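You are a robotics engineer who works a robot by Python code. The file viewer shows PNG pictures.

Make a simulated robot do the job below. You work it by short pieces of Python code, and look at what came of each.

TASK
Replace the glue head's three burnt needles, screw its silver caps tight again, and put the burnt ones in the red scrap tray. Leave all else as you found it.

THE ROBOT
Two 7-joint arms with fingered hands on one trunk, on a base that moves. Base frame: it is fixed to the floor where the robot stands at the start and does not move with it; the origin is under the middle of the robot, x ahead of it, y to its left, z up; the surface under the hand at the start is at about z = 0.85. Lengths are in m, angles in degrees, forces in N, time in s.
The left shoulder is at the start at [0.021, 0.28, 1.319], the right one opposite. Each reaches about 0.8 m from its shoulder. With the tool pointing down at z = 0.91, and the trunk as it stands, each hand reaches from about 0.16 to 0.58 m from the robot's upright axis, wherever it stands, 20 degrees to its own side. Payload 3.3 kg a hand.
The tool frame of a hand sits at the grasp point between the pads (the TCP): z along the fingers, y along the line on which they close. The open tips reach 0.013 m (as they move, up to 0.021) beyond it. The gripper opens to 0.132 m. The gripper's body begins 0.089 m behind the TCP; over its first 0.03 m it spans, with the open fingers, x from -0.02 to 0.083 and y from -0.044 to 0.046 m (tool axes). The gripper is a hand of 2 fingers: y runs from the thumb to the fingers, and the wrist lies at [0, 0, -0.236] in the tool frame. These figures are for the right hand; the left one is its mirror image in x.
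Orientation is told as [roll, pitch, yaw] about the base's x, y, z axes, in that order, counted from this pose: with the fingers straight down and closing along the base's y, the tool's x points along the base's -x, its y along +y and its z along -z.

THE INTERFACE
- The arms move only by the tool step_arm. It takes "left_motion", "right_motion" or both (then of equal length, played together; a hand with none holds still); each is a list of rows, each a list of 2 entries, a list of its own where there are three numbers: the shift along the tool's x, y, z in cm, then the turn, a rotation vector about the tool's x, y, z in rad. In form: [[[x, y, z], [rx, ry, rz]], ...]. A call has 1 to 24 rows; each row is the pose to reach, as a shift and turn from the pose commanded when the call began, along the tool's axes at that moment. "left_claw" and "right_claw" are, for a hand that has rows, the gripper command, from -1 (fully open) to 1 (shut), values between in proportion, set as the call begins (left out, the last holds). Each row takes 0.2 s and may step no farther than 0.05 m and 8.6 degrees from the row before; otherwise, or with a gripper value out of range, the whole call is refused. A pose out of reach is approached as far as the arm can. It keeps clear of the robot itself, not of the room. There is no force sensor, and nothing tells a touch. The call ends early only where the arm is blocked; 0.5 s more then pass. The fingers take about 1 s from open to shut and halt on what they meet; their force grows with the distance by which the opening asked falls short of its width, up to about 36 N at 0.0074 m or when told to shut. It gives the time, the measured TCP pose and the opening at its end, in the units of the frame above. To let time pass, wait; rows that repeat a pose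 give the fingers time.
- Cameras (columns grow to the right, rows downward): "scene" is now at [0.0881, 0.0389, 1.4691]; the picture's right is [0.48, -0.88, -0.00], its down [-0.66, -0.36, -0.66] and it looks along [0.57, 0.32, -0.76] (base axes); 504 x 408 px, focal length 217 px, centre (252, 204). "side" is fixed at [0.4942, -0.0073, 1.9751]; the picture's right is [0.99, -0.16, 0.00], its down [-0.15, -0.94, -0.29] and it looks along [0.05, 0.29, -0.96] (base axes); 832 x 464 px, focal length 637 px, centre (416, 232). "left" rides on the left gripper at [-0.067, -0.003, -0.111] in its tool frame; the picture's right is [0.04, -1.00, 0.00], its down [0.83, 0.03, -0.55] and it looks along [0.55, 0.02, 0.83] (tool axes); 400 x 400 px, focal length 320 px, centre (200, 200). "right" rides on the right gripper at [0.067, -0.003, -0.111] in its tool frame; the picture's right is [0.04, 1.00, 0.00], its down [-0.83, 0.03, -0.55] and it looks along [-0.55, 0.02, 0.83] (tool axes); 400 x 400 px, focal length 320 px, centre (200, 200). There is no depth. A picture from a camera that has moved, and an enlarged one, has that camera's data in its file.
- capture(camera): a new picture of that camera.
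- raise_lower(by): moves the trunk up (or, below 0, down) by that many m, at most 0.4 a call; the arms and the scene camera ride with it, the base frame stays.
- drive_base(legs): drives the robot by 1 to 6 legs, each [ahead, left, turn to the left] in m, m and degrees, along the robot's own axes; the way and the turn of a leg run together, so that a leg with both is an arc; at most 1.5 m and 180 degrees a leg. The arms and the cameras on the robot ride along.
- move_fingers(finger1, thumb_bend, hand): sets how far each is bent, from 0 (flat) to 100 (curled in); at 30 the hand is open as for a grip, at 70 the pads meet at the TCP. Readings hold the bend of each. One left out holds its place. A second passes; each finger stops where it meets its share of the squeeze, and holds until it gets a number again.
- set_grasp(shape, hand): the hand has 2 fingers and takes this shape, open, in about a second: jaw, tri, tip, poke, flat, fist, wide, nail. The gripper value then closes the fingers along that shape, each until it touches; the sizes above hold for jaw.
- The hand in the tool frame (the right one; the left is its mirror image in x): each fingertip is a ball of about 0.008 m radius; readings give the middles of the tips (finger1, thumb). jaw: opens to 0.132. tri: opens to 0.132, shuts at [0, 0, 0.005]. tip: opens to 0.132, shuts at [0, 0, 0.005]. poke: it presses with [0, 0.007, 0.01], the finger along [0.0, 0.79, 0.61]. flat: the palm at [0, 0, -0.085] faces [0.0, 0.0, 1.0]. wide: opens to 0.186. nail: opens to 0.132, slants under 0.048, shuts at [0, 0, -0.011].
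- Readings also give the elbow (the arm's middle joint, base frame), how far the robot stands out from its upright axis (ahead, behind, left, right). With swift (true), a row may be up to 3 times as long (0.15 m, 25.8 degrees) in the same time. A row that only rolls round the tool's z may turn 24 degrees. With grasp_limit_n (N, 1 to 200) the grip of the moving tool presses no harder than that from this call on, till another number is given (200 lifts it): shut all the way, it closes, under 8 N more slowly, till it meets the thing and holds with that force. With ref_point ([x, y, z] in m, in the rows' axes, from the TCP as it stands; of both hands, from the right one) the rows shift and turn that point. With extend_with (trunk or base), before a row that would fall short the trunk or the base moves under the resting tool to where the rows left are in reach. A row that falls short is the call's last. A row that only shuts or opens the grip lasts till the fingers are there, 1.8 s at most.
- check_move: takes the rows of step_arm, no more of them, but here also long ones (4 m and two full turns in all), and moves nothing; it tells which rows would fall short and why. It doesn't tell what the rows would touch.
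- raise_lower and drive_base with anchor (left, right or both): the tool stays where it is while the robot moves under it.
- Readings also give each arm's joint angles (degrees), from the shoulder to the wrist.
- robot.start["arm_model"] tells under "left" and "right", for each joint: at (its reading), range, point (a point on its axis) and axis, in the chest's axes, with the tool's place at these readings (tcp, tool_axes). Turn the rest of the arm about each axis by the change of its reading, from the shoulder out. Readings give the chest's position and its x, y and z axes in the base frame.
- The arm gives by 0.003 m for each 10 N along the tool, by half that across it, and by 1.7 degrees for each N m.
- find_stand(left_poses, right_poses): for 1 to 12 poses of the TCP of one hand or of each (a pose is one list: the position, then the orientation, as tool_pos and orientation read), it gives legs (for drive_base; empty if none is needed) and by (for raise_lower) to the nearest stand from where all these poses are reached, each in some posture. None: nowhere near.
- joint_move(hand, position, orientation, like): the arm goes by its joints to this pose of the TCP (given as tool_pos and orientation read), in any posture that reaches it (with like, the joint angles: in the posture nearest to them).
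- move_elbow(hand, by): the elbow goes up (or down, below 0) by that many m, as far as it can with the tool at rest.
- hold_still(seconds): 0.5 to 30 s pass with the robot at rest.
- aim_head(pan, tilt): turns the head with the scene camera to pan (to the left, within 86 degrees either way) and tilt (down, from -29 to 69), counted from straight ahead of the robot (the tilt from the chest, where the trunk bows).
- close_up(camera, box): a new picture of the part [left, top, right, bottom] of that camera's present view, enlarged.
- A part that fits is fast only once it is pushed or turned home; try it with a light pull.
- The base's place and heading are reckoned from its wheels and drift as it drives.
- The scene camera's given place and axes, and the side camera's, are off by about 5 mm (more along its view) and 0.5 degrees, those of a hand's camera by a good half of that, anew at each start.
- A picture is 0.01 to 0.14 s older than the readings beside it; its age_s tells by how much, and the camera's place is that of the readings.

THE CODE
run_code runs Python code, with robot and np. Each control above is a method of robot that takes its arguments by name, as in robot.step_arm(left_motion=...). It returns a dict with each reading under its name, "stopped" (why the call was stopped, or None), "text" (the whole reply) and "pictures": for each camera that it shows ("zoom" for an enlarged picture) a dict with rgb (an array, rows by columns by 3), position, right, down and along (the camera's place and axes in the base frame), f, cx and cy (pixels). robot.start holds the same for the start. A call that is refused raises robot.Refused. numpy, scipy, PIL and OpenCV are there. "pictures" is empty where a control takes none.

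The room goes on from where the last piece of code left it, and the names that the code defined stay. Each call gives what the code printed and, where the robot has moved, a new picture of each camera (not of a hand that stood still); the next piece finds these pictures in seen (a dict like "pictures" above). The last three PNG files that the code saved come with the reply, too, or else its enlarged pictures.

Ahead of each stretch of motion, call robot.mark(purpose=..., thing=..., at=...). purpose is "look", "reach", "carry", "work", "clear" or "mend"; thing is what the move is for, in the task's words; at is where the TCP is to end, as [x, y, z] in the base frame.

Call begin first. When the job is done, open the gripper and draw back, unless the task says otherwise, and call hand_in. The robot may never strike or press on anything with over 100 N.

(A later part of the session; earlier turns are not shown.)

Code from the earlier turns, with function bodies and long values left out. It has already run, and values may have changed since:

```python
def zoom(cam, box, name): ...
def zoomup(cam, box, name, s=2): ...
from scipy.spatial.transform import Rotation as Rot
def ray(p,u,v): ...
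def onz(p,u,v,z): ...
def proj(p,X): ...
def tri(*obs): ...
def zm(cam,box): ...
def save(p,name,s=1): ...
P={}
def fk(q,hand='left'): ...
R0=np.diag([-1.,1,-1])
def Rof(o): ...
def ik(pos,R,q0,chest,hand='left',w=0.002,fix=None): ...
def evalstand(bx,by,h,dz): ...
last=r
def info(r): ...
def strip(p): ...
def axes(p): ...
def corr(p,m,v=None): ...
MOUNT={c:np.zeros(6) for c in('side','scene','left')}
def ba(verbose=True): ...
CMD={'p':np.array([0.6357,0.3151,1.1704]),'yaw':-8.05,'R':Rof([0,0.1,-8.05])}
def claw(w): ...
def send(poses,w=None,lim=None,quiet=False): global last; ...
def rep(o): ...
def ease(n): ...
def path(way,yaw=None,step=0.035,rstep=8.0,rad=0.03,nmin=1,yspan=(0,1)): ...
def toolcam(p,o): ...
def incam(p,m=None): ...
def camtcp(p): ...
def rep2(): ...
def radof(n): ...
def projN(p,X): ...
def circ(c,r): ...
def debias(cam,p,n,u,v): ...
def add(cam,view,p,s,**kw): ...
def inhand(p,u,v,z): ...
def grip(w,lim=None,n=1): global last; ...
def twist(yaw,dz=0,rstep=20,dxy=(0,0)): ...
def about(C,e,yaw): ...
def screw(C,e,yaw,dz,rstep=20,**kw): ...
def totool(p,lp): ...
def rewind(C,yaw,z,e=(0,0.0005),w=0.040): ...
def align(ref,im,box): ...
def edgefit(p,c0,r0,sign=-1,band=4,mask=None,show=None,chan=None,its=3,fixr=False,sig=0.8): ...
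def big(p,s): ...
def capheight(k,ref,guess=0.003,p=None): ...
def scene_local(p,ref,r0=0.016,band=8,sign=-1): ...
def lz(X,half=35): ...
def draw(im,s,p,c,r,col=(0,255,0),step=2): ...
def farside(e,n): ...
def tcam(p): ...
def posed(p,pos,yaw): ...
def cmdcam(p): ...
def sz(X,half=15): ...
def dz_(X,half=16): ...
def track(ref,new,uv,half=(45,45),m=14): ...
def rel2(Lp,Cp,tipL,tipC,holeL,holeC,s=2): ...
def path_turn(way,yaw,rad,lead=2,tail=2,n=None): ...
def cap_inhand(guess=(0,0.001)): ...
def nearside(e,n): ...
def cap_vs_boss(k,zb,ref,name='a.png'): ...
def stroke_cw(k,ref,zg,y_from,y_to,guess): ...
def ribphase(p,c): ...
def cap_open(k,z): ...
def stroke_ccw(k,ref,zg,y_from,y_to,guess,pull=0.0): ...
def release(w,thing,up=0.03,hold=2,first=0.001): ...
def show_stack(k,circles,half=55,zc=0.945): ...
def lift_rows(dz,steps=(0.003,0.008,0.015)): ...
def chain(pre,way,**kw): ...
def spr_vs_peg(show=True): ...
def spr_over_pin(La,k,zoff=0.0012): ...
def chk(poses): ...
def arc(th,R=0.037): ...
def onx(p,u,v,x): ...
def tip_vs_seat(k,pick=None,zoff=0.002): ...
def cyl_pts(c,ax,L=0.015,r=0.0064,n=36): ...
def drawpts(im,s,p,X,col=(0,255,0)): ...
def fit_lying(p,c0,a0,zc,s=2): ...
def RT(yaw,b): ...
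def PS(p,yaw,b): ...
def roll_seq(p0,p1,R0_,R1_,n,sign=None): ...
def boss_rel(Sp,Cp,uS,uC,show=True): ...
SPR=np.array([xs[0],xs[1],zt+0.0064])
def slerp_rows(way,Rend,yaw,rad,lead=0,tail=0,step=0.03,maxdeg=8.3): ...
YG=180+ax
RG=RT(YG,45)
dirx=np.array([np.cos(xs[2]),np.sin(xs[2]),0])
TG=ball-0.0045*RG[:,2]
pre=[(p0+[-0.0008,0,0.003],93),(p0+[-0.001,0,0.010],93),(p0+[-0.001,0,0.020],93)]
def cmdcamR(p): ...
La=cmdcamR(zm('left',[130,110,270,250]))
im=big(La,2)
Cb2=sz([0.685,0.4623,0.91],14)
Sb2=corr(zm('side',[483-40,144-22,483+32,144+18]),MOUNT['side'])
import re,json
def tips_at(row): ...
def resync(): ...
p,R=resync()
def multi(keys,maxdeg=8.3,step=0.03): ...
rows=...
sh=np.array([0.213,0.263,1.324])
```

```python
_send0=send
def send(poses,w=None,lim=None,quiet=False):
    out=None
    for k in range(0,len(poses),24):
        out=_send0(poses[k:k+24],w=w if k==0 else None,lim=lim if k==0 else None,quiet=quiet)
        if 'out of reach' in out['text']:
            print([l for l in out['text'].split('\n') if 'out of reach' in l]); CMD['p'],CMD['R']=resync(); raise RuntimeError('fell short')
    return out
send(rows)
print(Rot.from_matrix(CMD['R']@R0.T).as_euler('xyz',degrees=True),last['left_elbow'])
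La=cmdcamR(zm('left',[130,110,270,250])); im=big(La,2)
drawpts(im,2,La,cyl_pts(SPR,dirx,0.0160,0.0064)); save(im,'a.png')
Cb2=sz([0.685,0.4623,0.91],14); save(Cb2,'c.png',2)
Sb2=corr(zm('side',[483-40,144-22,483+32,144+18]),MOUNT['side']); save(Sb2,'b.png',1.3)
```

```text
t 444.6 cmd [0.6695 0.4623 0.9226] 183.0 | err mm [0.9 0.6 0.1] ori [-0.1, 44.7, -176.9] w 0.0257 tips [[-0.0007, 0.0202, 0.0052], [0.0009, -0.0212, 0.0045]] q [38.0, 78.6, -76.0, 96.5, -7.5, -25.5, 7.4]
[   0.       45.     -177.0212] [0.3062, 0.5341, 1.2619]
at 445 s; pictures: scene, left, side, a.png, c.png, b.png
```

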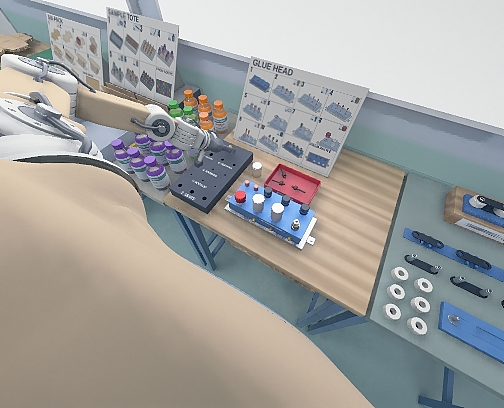

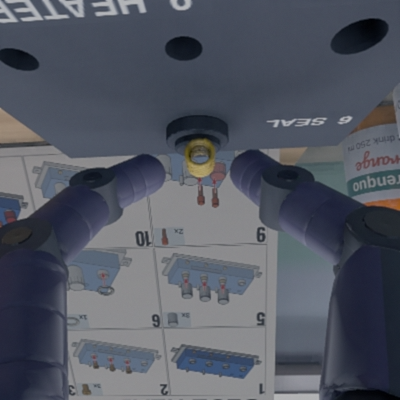

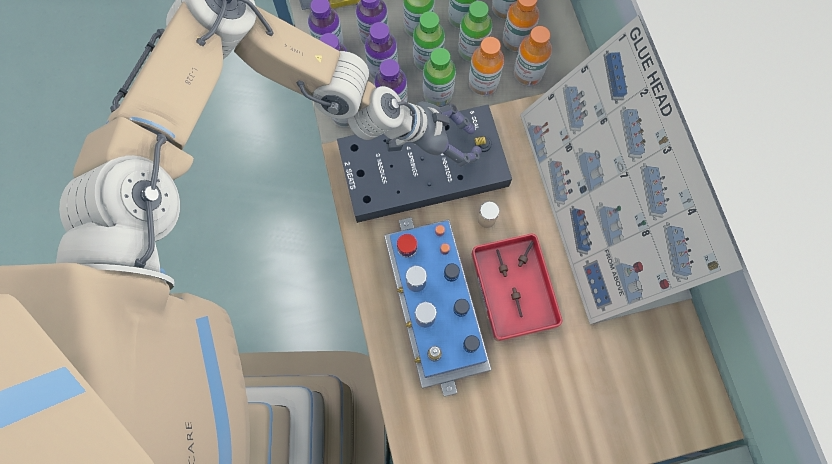

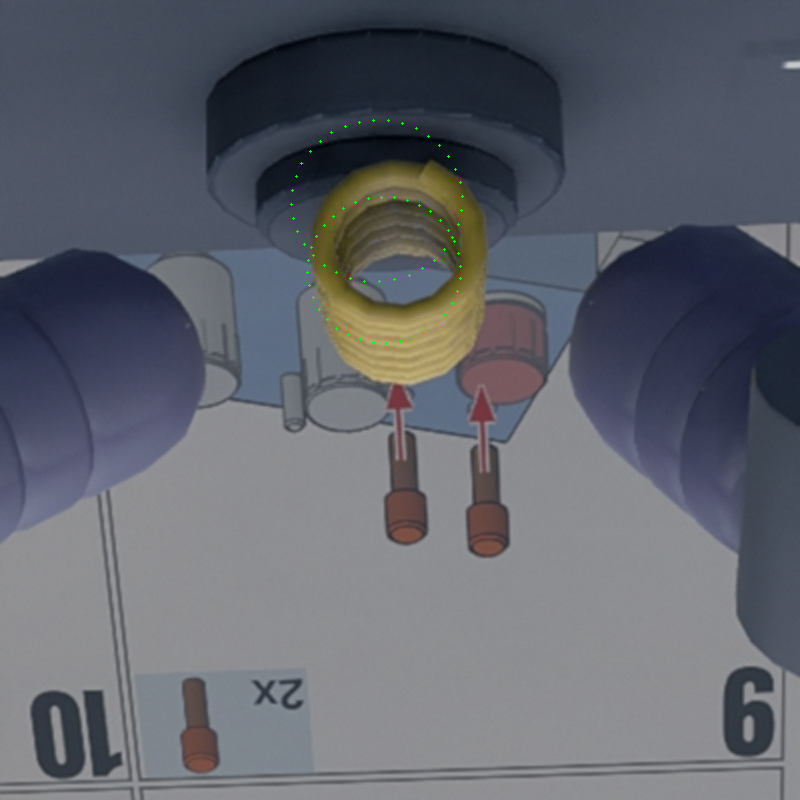

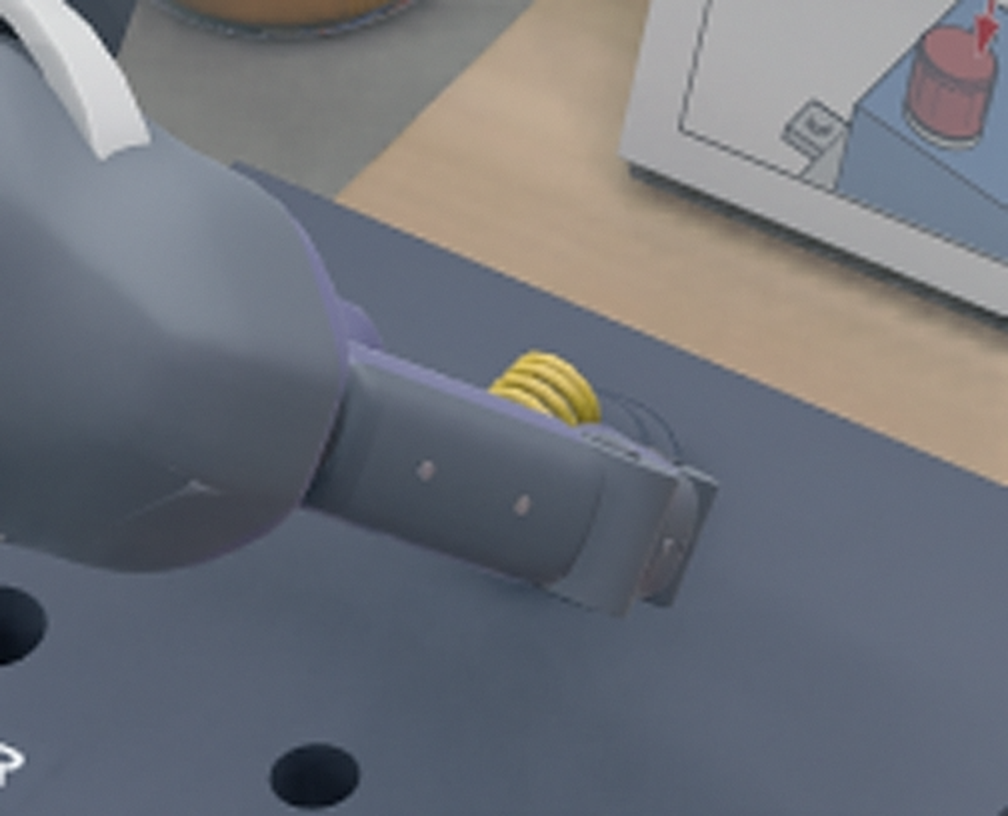

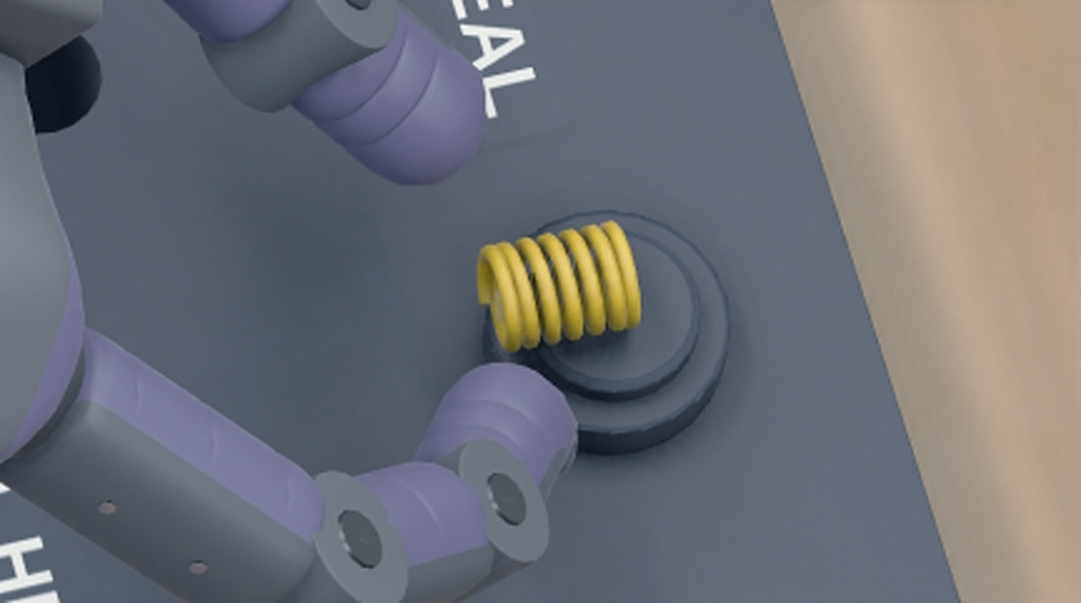

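```python
def ring_vs_pinch(La,near_c,ballsS=None,Sp=None,dnear=None):
    """near end's centre in the commanded frame, given its distance ahead of the pinch along the spring"""
    pin=CMD['p']+[0,0,0.0004]+0.0047*CMD['R'][:,2]
    o,d=ray(La,*near_c); t=((pin-o)@dirx+dnear)/(d@dirx); X=o+t*d
    diry=np.array([-dirx[1],dirx[0],0]); v=X-pin
    return np.array([v@dirx,v@diry,v[2]])*1000
b1=onz(Sb2,421/1.3,121/1.3,0.9175); b2=onz(Sb2,509/1.3,429/1.3,0.9175); print(b1,b2,(b1+b2)/2, CMD['p']+0.0047*CMD['R'][:,2])
dn=(SPR-0.0075*dirx-(b1+b2)/2)@dirx; print('near end ahead of pinch',dn)
print(ring_vs_pinch(La,(400/2,246/2),dnear=dn))
print(ring_vs_pinch(La,(403/2,308/2),dnear=dn+0.0150))
```

```text
[0.672  0.4826 0.9175] [0.675  0.4412 0.9175] [0.6735 0.4619 0.9175] [0.6728 0.4625 0.9193]
near end ahead of pinch 0.005477574010849806
[ 5.4776  1.6605 -9.2807]
[20.4776  1.5165 -9.2249]
at 445 s; pictures: none, as the robot has not moved
```

```python
diry=np.array([-dirx[1],dirx[0],0])
goal=CMD['p']+0.011*dirx+0.001*diry+[0,0,-0.009]
p0=CMD['p'].copy(); send([(p0+(goal-p0)*s,YG,RG) for s in (0.3,0.65,0.9,1.0)])
La=cmdcamR(zm('left',[155,125,245,215])); im=big(La,2)
pin=CMD['p']+[0,0,0.0004]+0.0047*CMD['R'][:,2]
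drawpts(im,2,La,cyl_pts(pin+0.002*dirx,dirx,0.0150,0.0065)); save(im,'a.png')
Sb2=corr(zm('side',[483-40,144-22,483+32,144+18]),MOUNT['side']); save(Sb2,'b.png',1.3)
```

```text
t 445.8 cmd [0.6805 0.4639 0.9136] 183.0 | err mm [-0.4  0.6 -0.6] ori [-0.1, 44.7, -176.9] w 0.0257 tips [[-0.0007, 0.0202, 0.0052], [0.0009, -0.0212, 0.0045]] q [38.3, 76.1, -75.7, 92.4, -7.8, -24.1, 6.6]
at 446 s; pictures: scene, left, side, a.png, b.png
```

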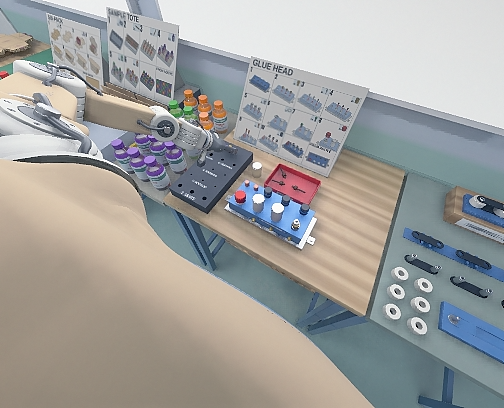

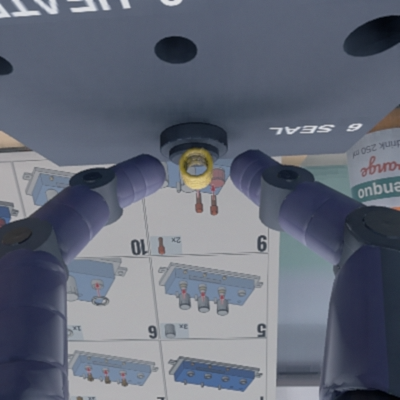

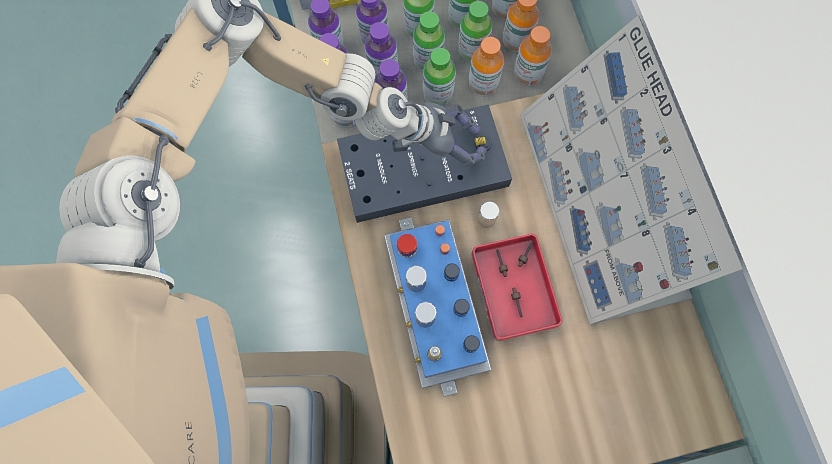

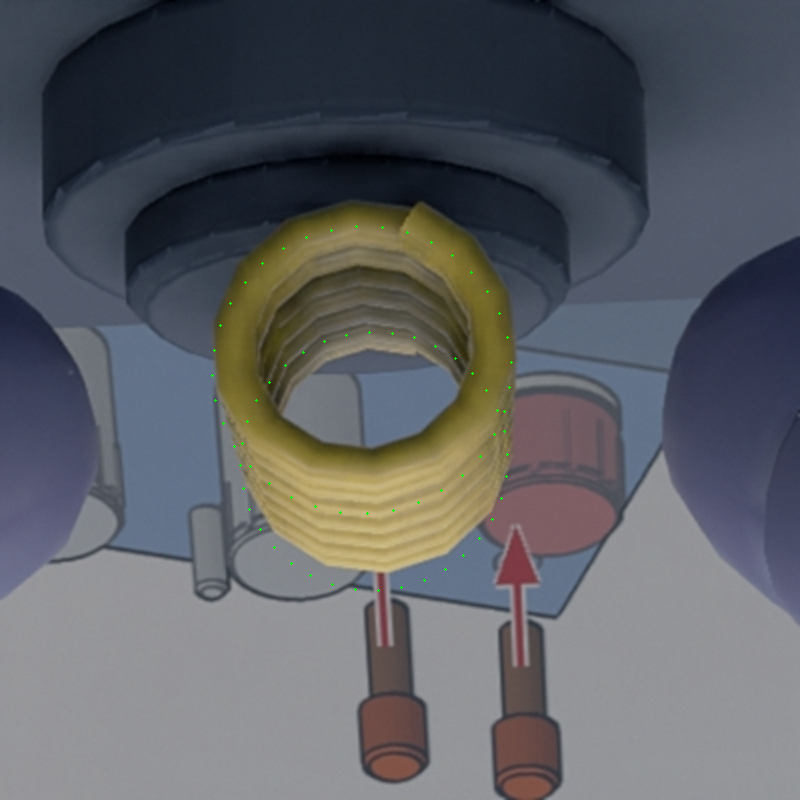

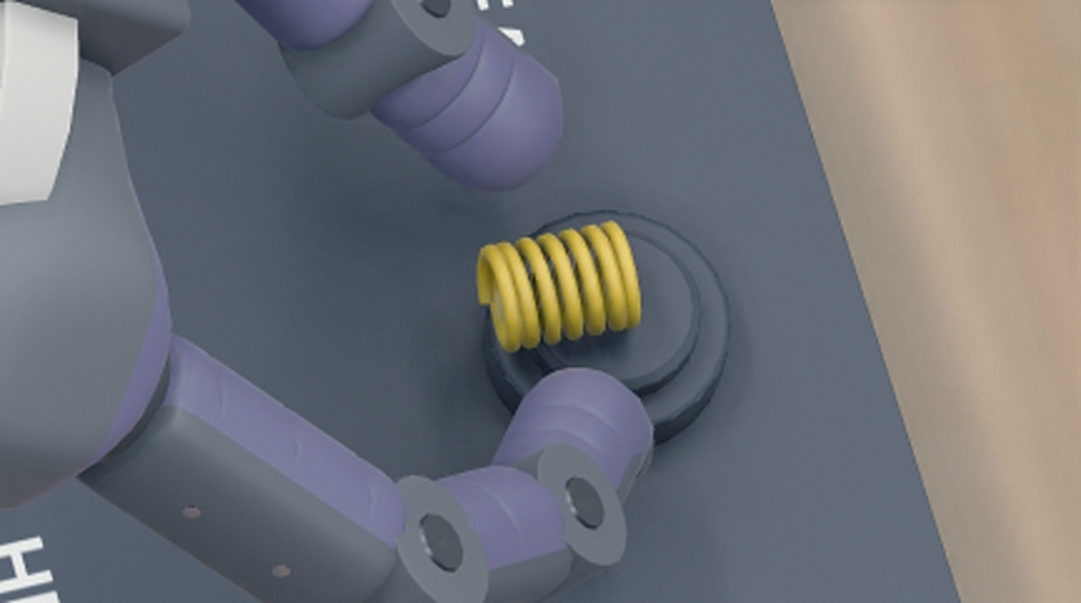

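```python
send([(CMD['p']+[0,-0.0003,-0.001],YG,RG)])
La=cmdcamR(zm('left',[155,125,245,215])); im=big(La,2)
pin=CMD['p']+[0,0,0.0004]+0.0047*CMD['R'][:,2]
drawpts(im,2,La,cyl_pts(pin+0.002*dirx,dirx,0.0150,0.0065)); save(im,'a.png')
```

```text
t 446.3 cmd [0.6805 0.4636 0.9126] 183.0 | err mm [-0.4  0.2 -0.7] ori [-0.1, 44.7, -176.9] w 0.0257 tips [[-0.0007, 0.0202, 0.0052], [0.0009, -0.0212, 0.0045]] q [38.2, 76.0, -75.8, 92.4, -7.6, -24.1, 6.5]
at 446 s; pictures: scene, side, a.png
```

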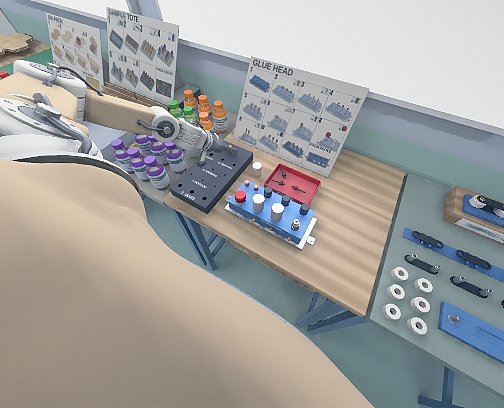

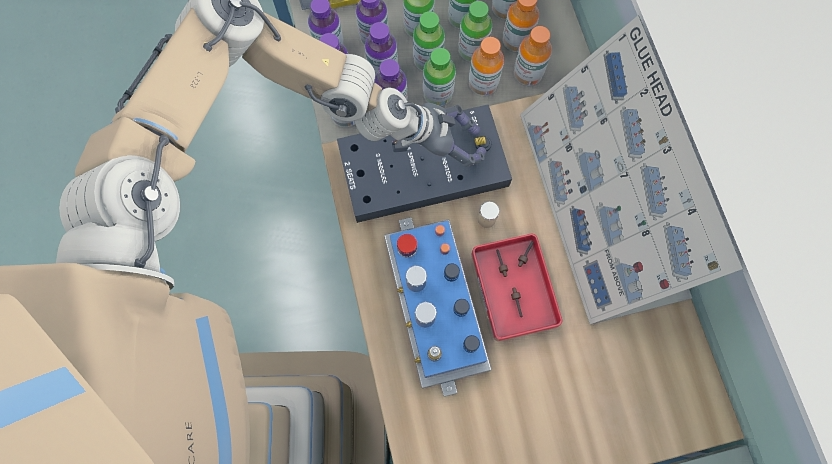

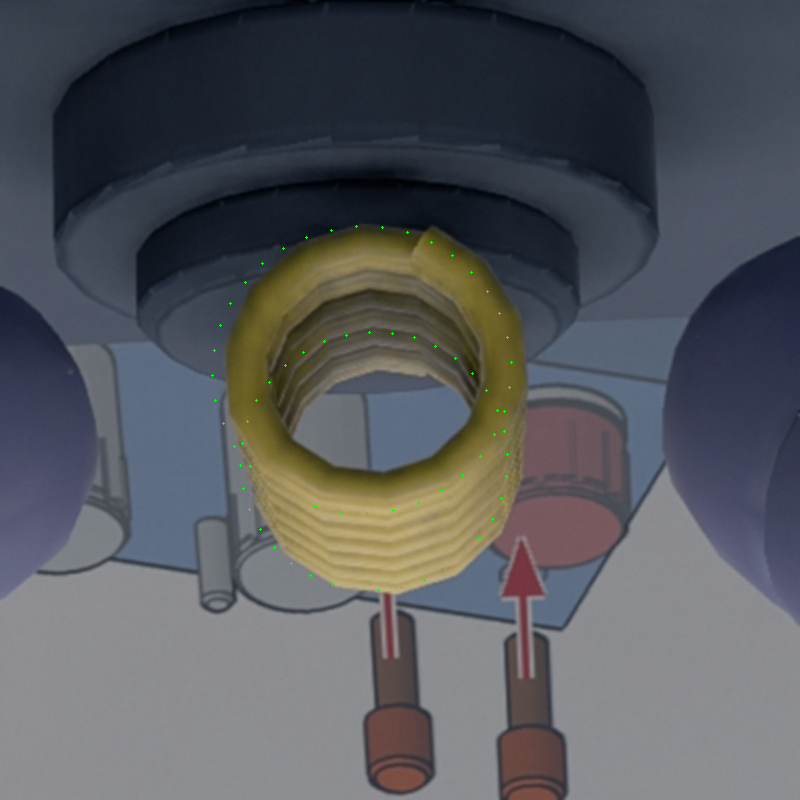

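```python
send([(CMD['p']+[0,0.0001,-0.001],YG,RG)])
La=cmdcamR(zm('left',[155,125,245,215])); im=big(La,2)
PIN=np.array([0.0012,-0.0004,0.0047])
pin=CMD['p']+[0,0,0.0004]+CMD['R']@PIN; print(proj(La,pin)*2)
drawpts(im,2,La,cyl_pts(pin+0.002*dirx,dirx,0.0150,0.0065)); save(im,'a.png')
```

```text
t 446.8 cmd [0.6805 0.4637 0.9116] 183.0 | err mm [0.1 0.3 0.3] ori [-0.1, 44.7, -176.9] w 0.0257 tips [[-0.0007, 0.0202, 0.0052], [0.0009, -0.0212, 0.0045]] q [38.2, 75.8, -75.8, 92.1, -7.5, -24.0, 6.5]
[376.4931 427.3657]
at 447 s; pictures: scene, side, a.png
```

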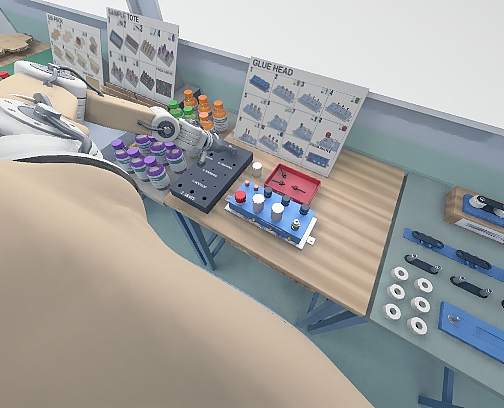

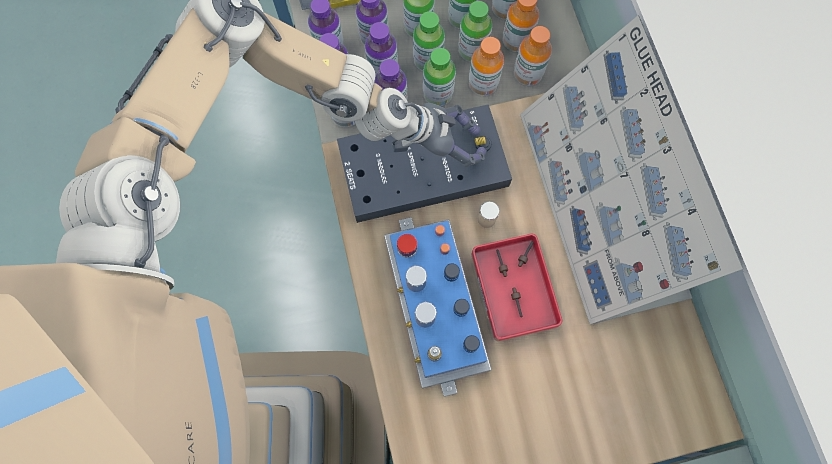

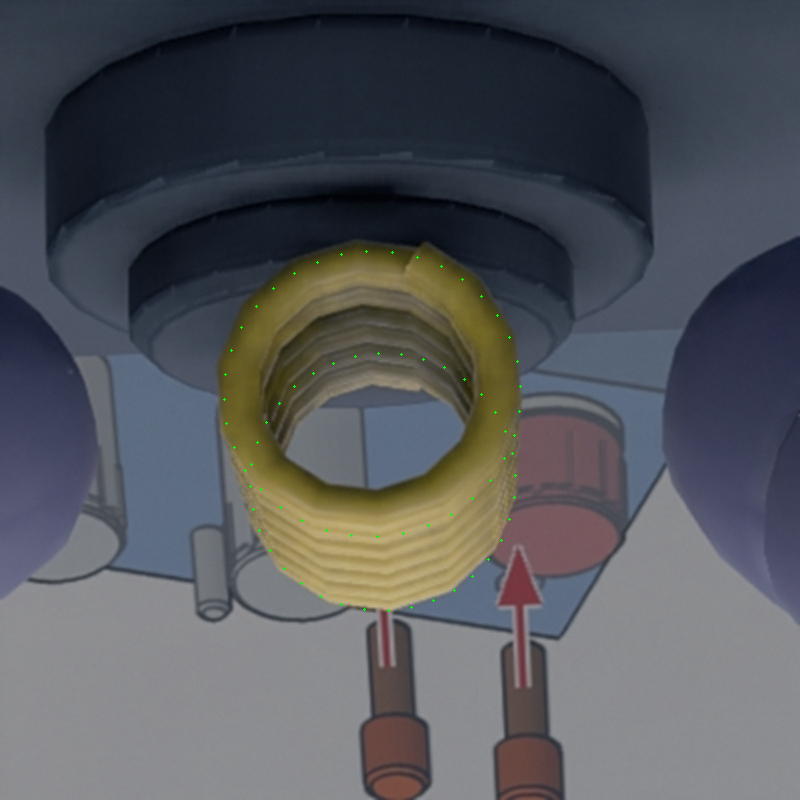

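```python
grip(0,lim=4)
La=cmdcamR(zm('left',[155,125,245,215])); im=big(La,2)
drawpts(im,2,La,cyl_pts(pin+0.002*dirx,dirx,0.0150,0.0065)); save(im,'a.png'); Lhold=La
Sb2=corr(zm('side',[483-40,144-22,483+32,144+18]),MOUNT['side']); save(Sb2,'b.png',1.3)
# plan: lift, roll half a turn, stand it on the tray's flat
STAND=np.array([0.655,0.428])
RU=RG@Rot.from_euler('z',180,degrees=True).as_matrix(); print(np.round(RU-RT(YG-180,-45),4).max())
p0=CMD['p'].copy(); top=np.array([0.655,0.432,0.932])
lift=[(p0+[0,0,0.003],YG,RG),(p0+[-0.002,0,0.010],YG,RG),(p0+[-0.011,-0.010,0.018],YG,RG),(top,YG,RG)]
roll=[(top,YG-a,RG@Rot.from_euler('z',a,degrees=True).as_matrix()) for a in (15,36,58,80,102,124,146,166,180)]
down=[(np.array([0.653,0.430,0.918]),YG-180,RU),(np.array([0.652,0.428,0.910]),YG-180,RU)]
print(chk(lift+roll+down)[:400])
```

```text
t 447.9 cmd [0.6805 0.4637 0.9116] 183.0 | err mm [0.1 0.3 0.3] ori [-0.1, 44.7, -176.9] w 0.0103 tips [[-0.0002, 0.0127, 0.0051], [-0.0003, -0.0133, 0.0041]] q [38.2, 75.9, -75.8, 92.1, -7.5, -24.0, 6.5]
0.0
every row is in reach
left fingertips at the last pose, as now bent (base frame): [[0.655, 0.441, 0.907], [0.655, 0.415, 0.907]]
at 448 s; pictures: scene, left, side, a.png, b.png
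```

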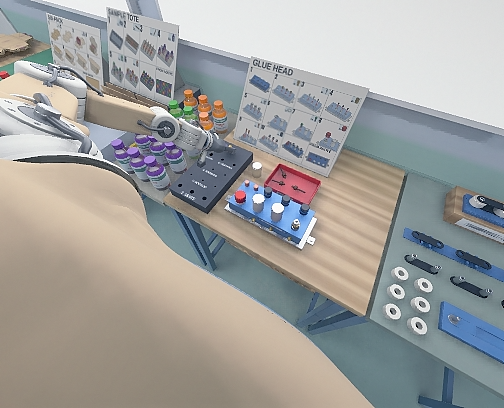

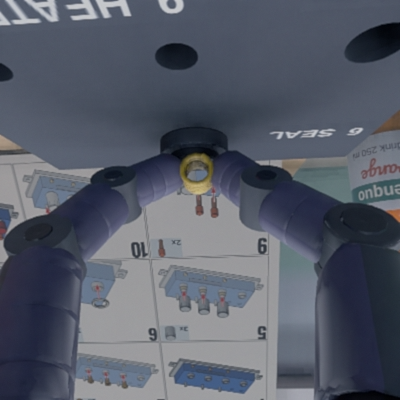

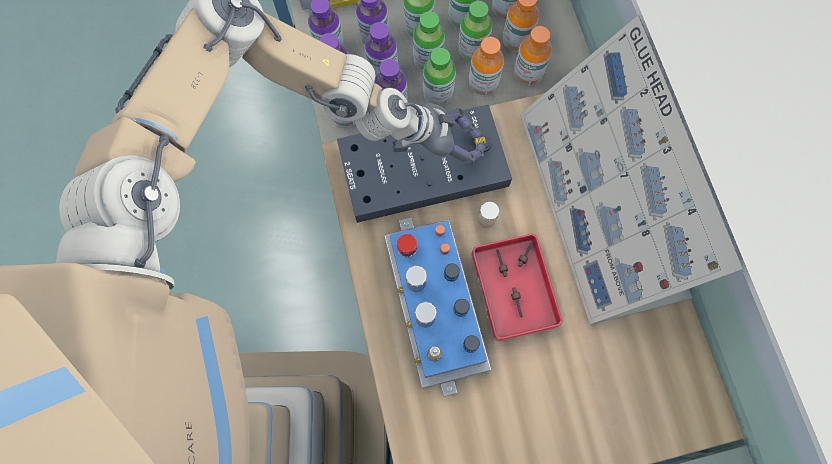

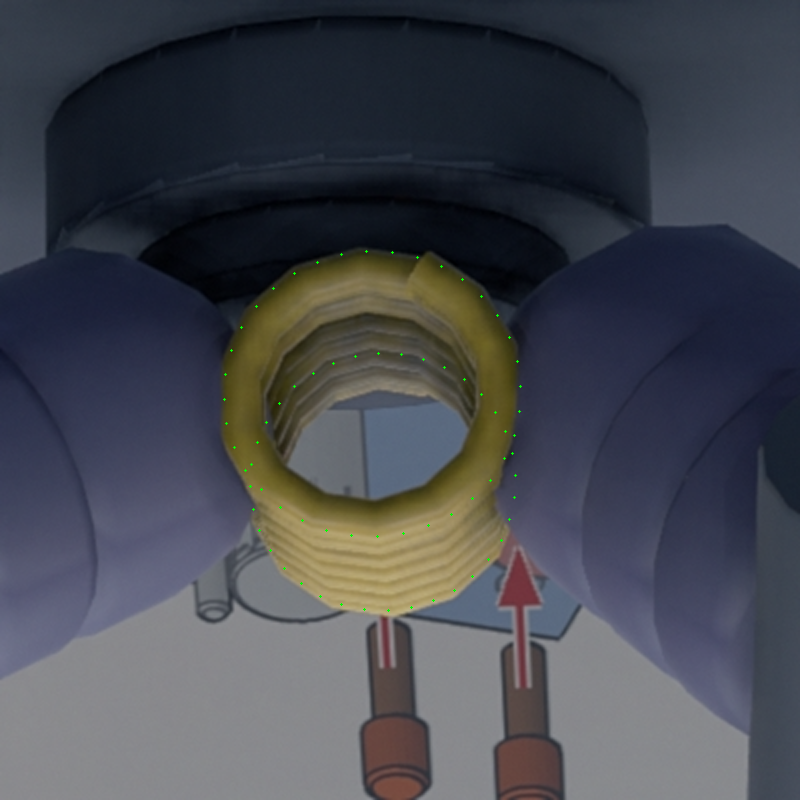

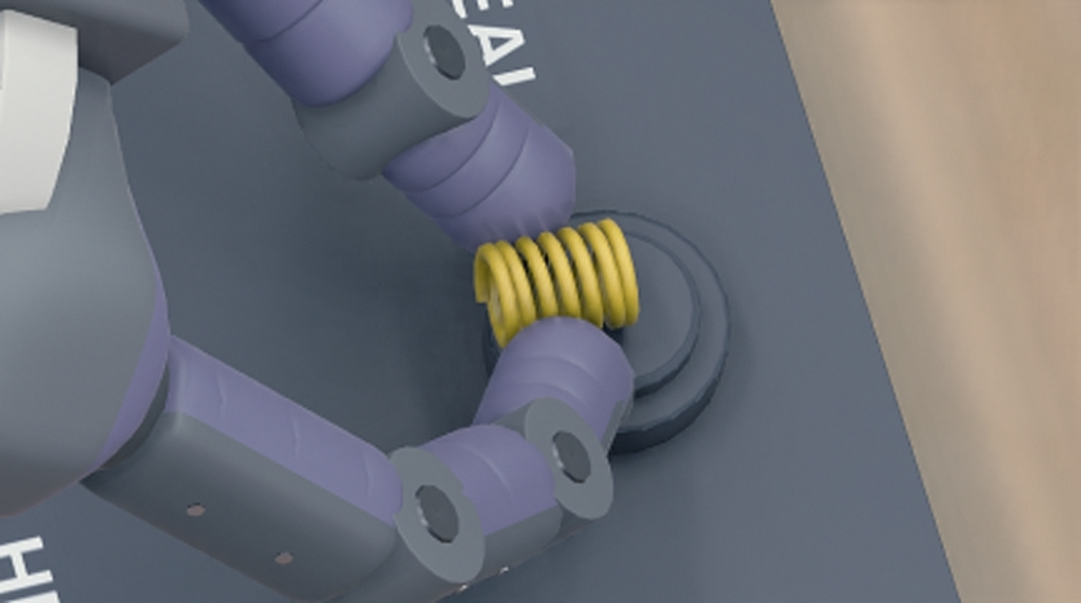

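```python
robot.mark(purpose="mend", thing="third spring, turned upright", at=[0.655,0.432,0.932])
send(lift+roll)
La=cmdcamR(zm('left',[155,125,245,215])); im=big(La,2)
pin=CMD['p']+[0,0,0.0004]+CMD['R']@PIN
drawpts(im,2,La,cyl_pts(pin-[0,0,0.002],[0,0,1],0.0150,0.0065)); save(im,'a.png')
Sb2=dz_([0.655,0.432,0.92],20); save(Sb2,'b.png',1.3)
for y3 in (-10,3,15,25,35):
    seq=[PS(np.array([0.64,0.42,0.99])+(np.array([0.538,0.1,1.0])-[0.64,0.42,0.99])*s,3+(y3-3)*s,-45) for s in np.arange(0,15)/14]
    t=chk(seq+[PS((0.538,0.1,0.98),y3,-45),PS((0.538,0.1,0.965),y3,-45),PS((0.538,0.1,0.949),y3,-45)])
    print(y3,t.split('\n')[0][:330])
```

```text
t 451.1 cmd [0.655 0.432 0.932] 3.0 | err mm [-0.8  0.3 -0.5] ori [-0.3, -44.9, 3.4] w 0.0099 tips [[-0.0002, 0.0127, 0.0051], [-0.0003, -0.0133, 0.0041]] q [45.0, 80.0, -84.9, 104.7, -5.9, -32.3, -170.4]
-10 left hand would fall short: row 14, 15, 16, 17, 18 (row 14: the arm would meet the robot's body; short by 0.003 m and 0.0 degrees; another posture of the arm reaches the last pose; with extend_with the robot looks for a place from which the rows are in reach)
3 left hand would fall short: row 14, 15, 16, 17, 18 (row 14: the arm would meet the robot's body; short by 0.024 m and 0.0 degrees; another posture of the arm reaches the last pose; with extend_with the robot looks for a place from which the rows are in reach)
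15 left hand would fall short: row 13, 14, 15, 16, 17, 18 (row 13: the arm would meet the robot's body; short by 0.011 m and 0.0 degrees; another posture of the arm reaches the last pose; with extend_with the robot looks for a place from which the rows are in reach)
25 left hand would fall short: row 13, 14, 15, 16, 17, 18 (row 13: the arm would meet the robot's body; short by 0.01 m and 1.0 degrees; the last pose is in reach with the trunk moved by 0.05 m; with extend_with the robot looks for a place from which the rows are in reach)
35 left hand would fall short: row 13, 14, 15, 16, 17, 18 (row 13: the arm would meet the robot's body; short by 0.02 m and 2.0 degrees; the last pose is in reach with the trunk moved by 0.05 m; with extend_with the robot looks for a place from which the rows are in reach)
at 451 s; pictures: scene, left, side, a.png, b.png
```

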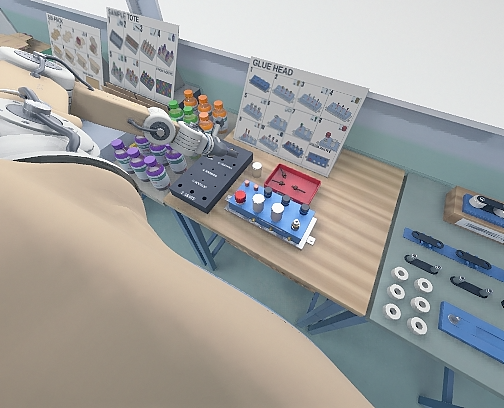

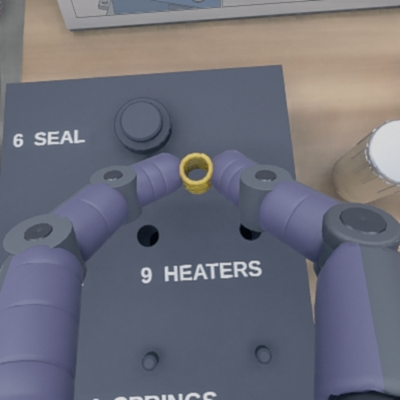

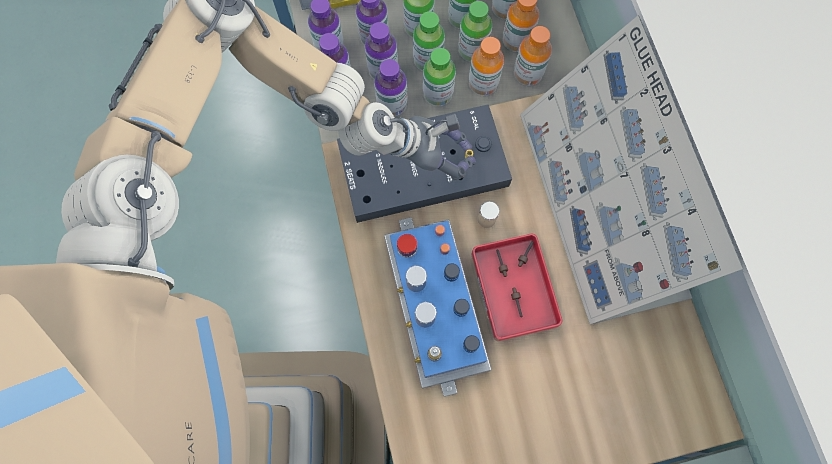

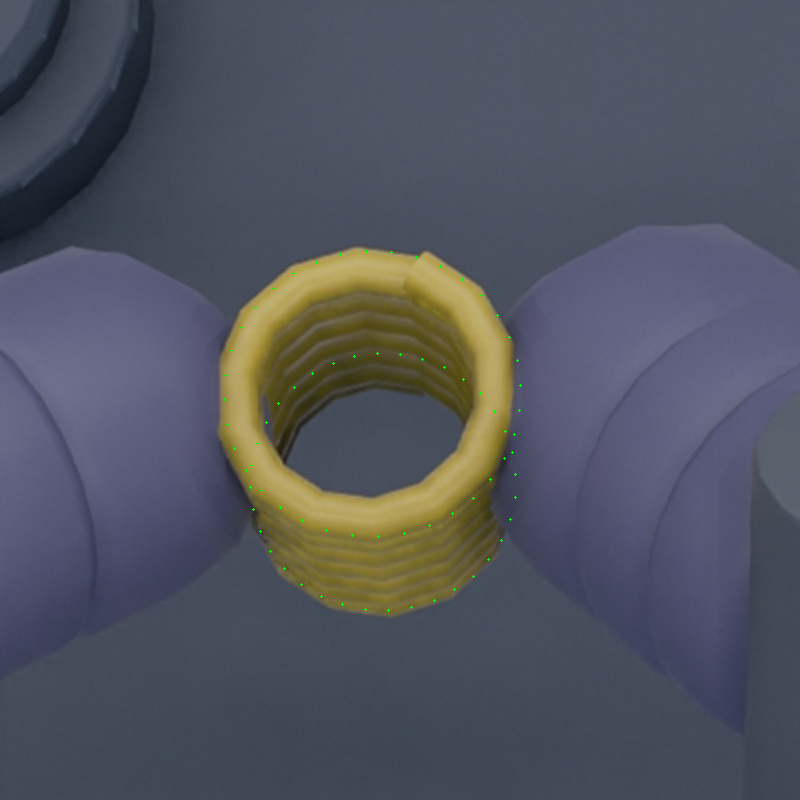

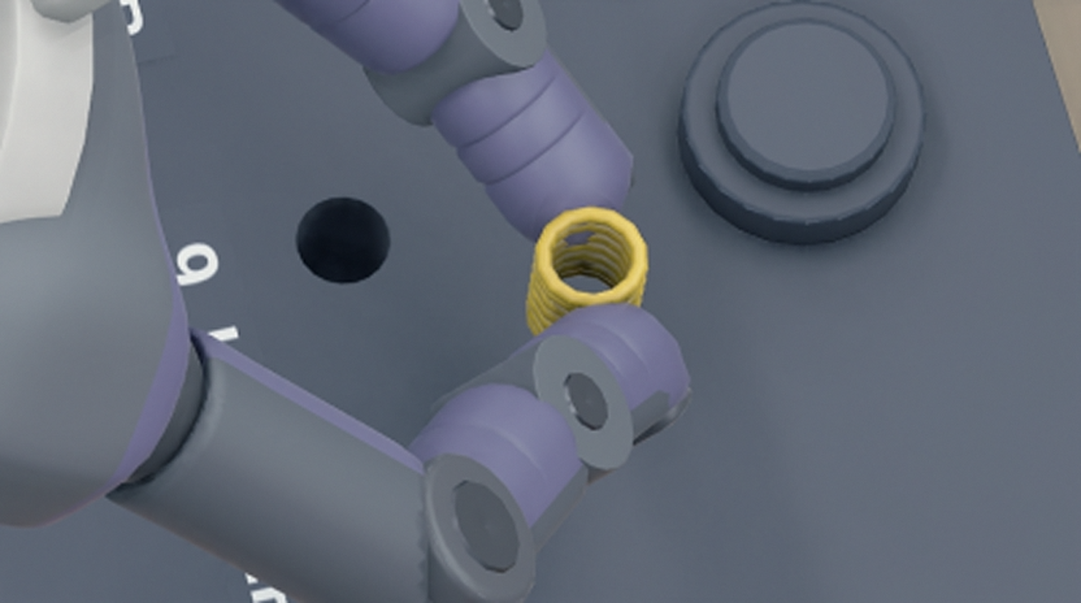

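```python
YU=7.; RU=RT(YU,-45); q=np.array([0.655,0.430])
send([(np.append(q+[0,0.001],0.926),5,RT(5,-45)),(np.append(q,0.917),YU,RU),(np.append(q,0.910),YU,RU)])
La=cmdcamR(zm('left',[110,90,290,270])); save(La,'a.png',2)
Sb2=dz_([0.655,0.436,0.90],20); save(Sb2,'b.png',1.3)
```

```text
t 452.2 cmd [0.655 0.43  0.91 ] 7.0 | err mm [ 1.1  1.3 -0.1] ori [-0.5, -45.0, 7.4] w 0.0098 tips [[-0.0002, 0.0127, 0.0051], [-0.0003, -0.0133, 0.0041]] q [47.0, 76.2, -90.4, 102.5, -2.6, -36.6, -167.8]
at 452 s; pictures: scene, left, side, a.png, b.png
```

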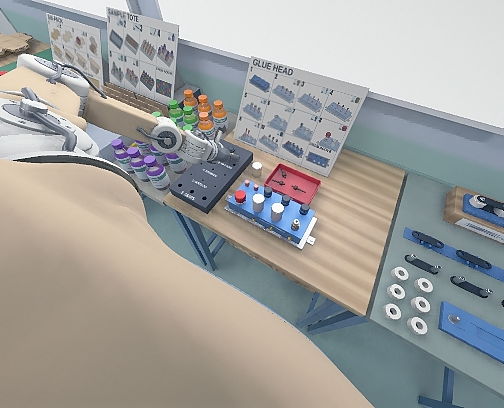

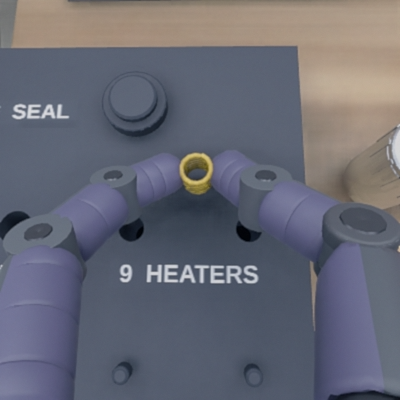

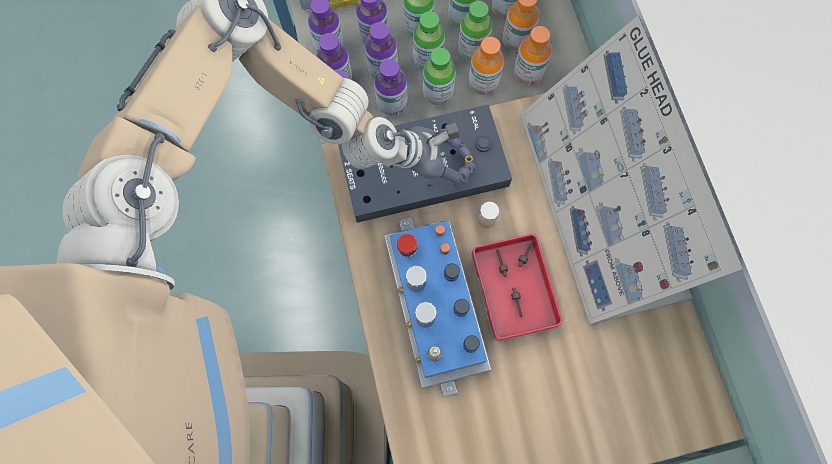

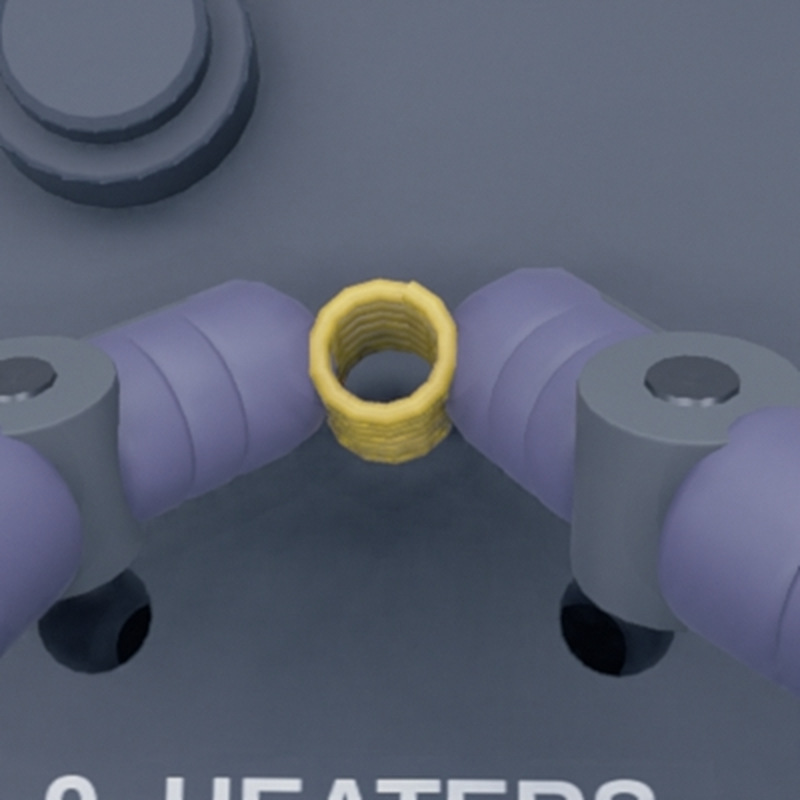

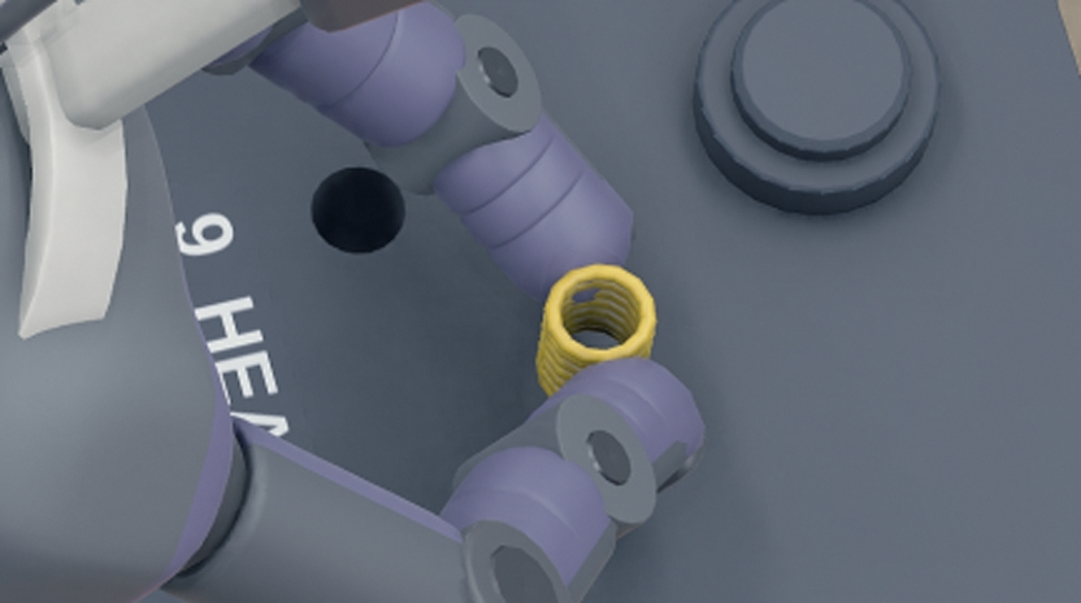

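```python
t,e=tri((La,383/2,351/2),(Sb2,600/1.3,315/1.3)); h,e2=tri((La,95/2,619/2),(Sb2,358/1.3,210/1.3)); print(t,e,h,e2,(t-h)*1000)
# scale check: distance between the two heater holes in the hand picture
d0=np.linalg.norm(P['heat1']-P['heat2']); print(P['heat1'],P['heat2'],d0)
for z in (0.889,0.891,0.893,0.895): print(z,np.linalg.norm(onz(La,95/2,619/2,z)-onz(La,619/2,620/2,z)))
```

```text
[0.6587 0.4305 0.9095] [0.0004929188828078511, 0.0004929188828077093] [0.6347 0.4577 0.8894] [0.0009153033949071208, 0.0009153033949071299] [ 23.9889 -27.1511  20.0906]
[0.6353 0.457  0.891 ] [0.6399 0.4052 0.891 ] 0.05197097630906392
0.889 0.052665943985090176
0.891 0.051927521982205634
0.893 0.0511890999793212
0.895 0.05045067797643671
at 452 s; pictures: none, as the robot has not moved
```

```python
send([(np.append(q,0.9075),YU,RU),(np.append(q,0.9052),YU,RU)])
La=cmdcamR(zm('left',[110,90,290,270]))
Sb2=dz_([0.655,0.436,0.90],20); save(Sb2,'c.png',1.3)
p0=CMD['p'].copy()
send([(p0,YU,RU),(p0+[0,0,0.0005],YU,RU)],w=0.028)
La=cmdcamR(zm('left',[110,90,290,270])); save(La,'a.png',2)
Sb2=dz_([0.655,0.436,0.90],20); save(Sb2,'b.png',1.3)
```

```text
t 452.9 cmd [0.655  0.43   0.9052] 7.0 | err mm [0.1 0.5 1.5] ori [-0.6, -44.9, 7.4] w 0.0099 tips [[-0.0002, 0.0127, 0.0051], [-0.0003, -0.0133, 0.0041]] q [46.4, 75.5, -90.6, 101.6, -1.8, -36.3, -168.2]
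t 454.1 cmd [0.655  0.43   0.9057] 7.0 | err mm [0.4 0.7 1.3] ori [-0.5, -44.8, 7.3] w 0.0283 tips [[0.0, 0.0219, 0.0044], [0.0002, -0.0227, 0.0045]] q [46.4, 75.5, -90.6, 101.6, -1.8, -36.3, -168.2]
at 454 s; pictures: scene, left, side, c.png, a.png, b.png
```

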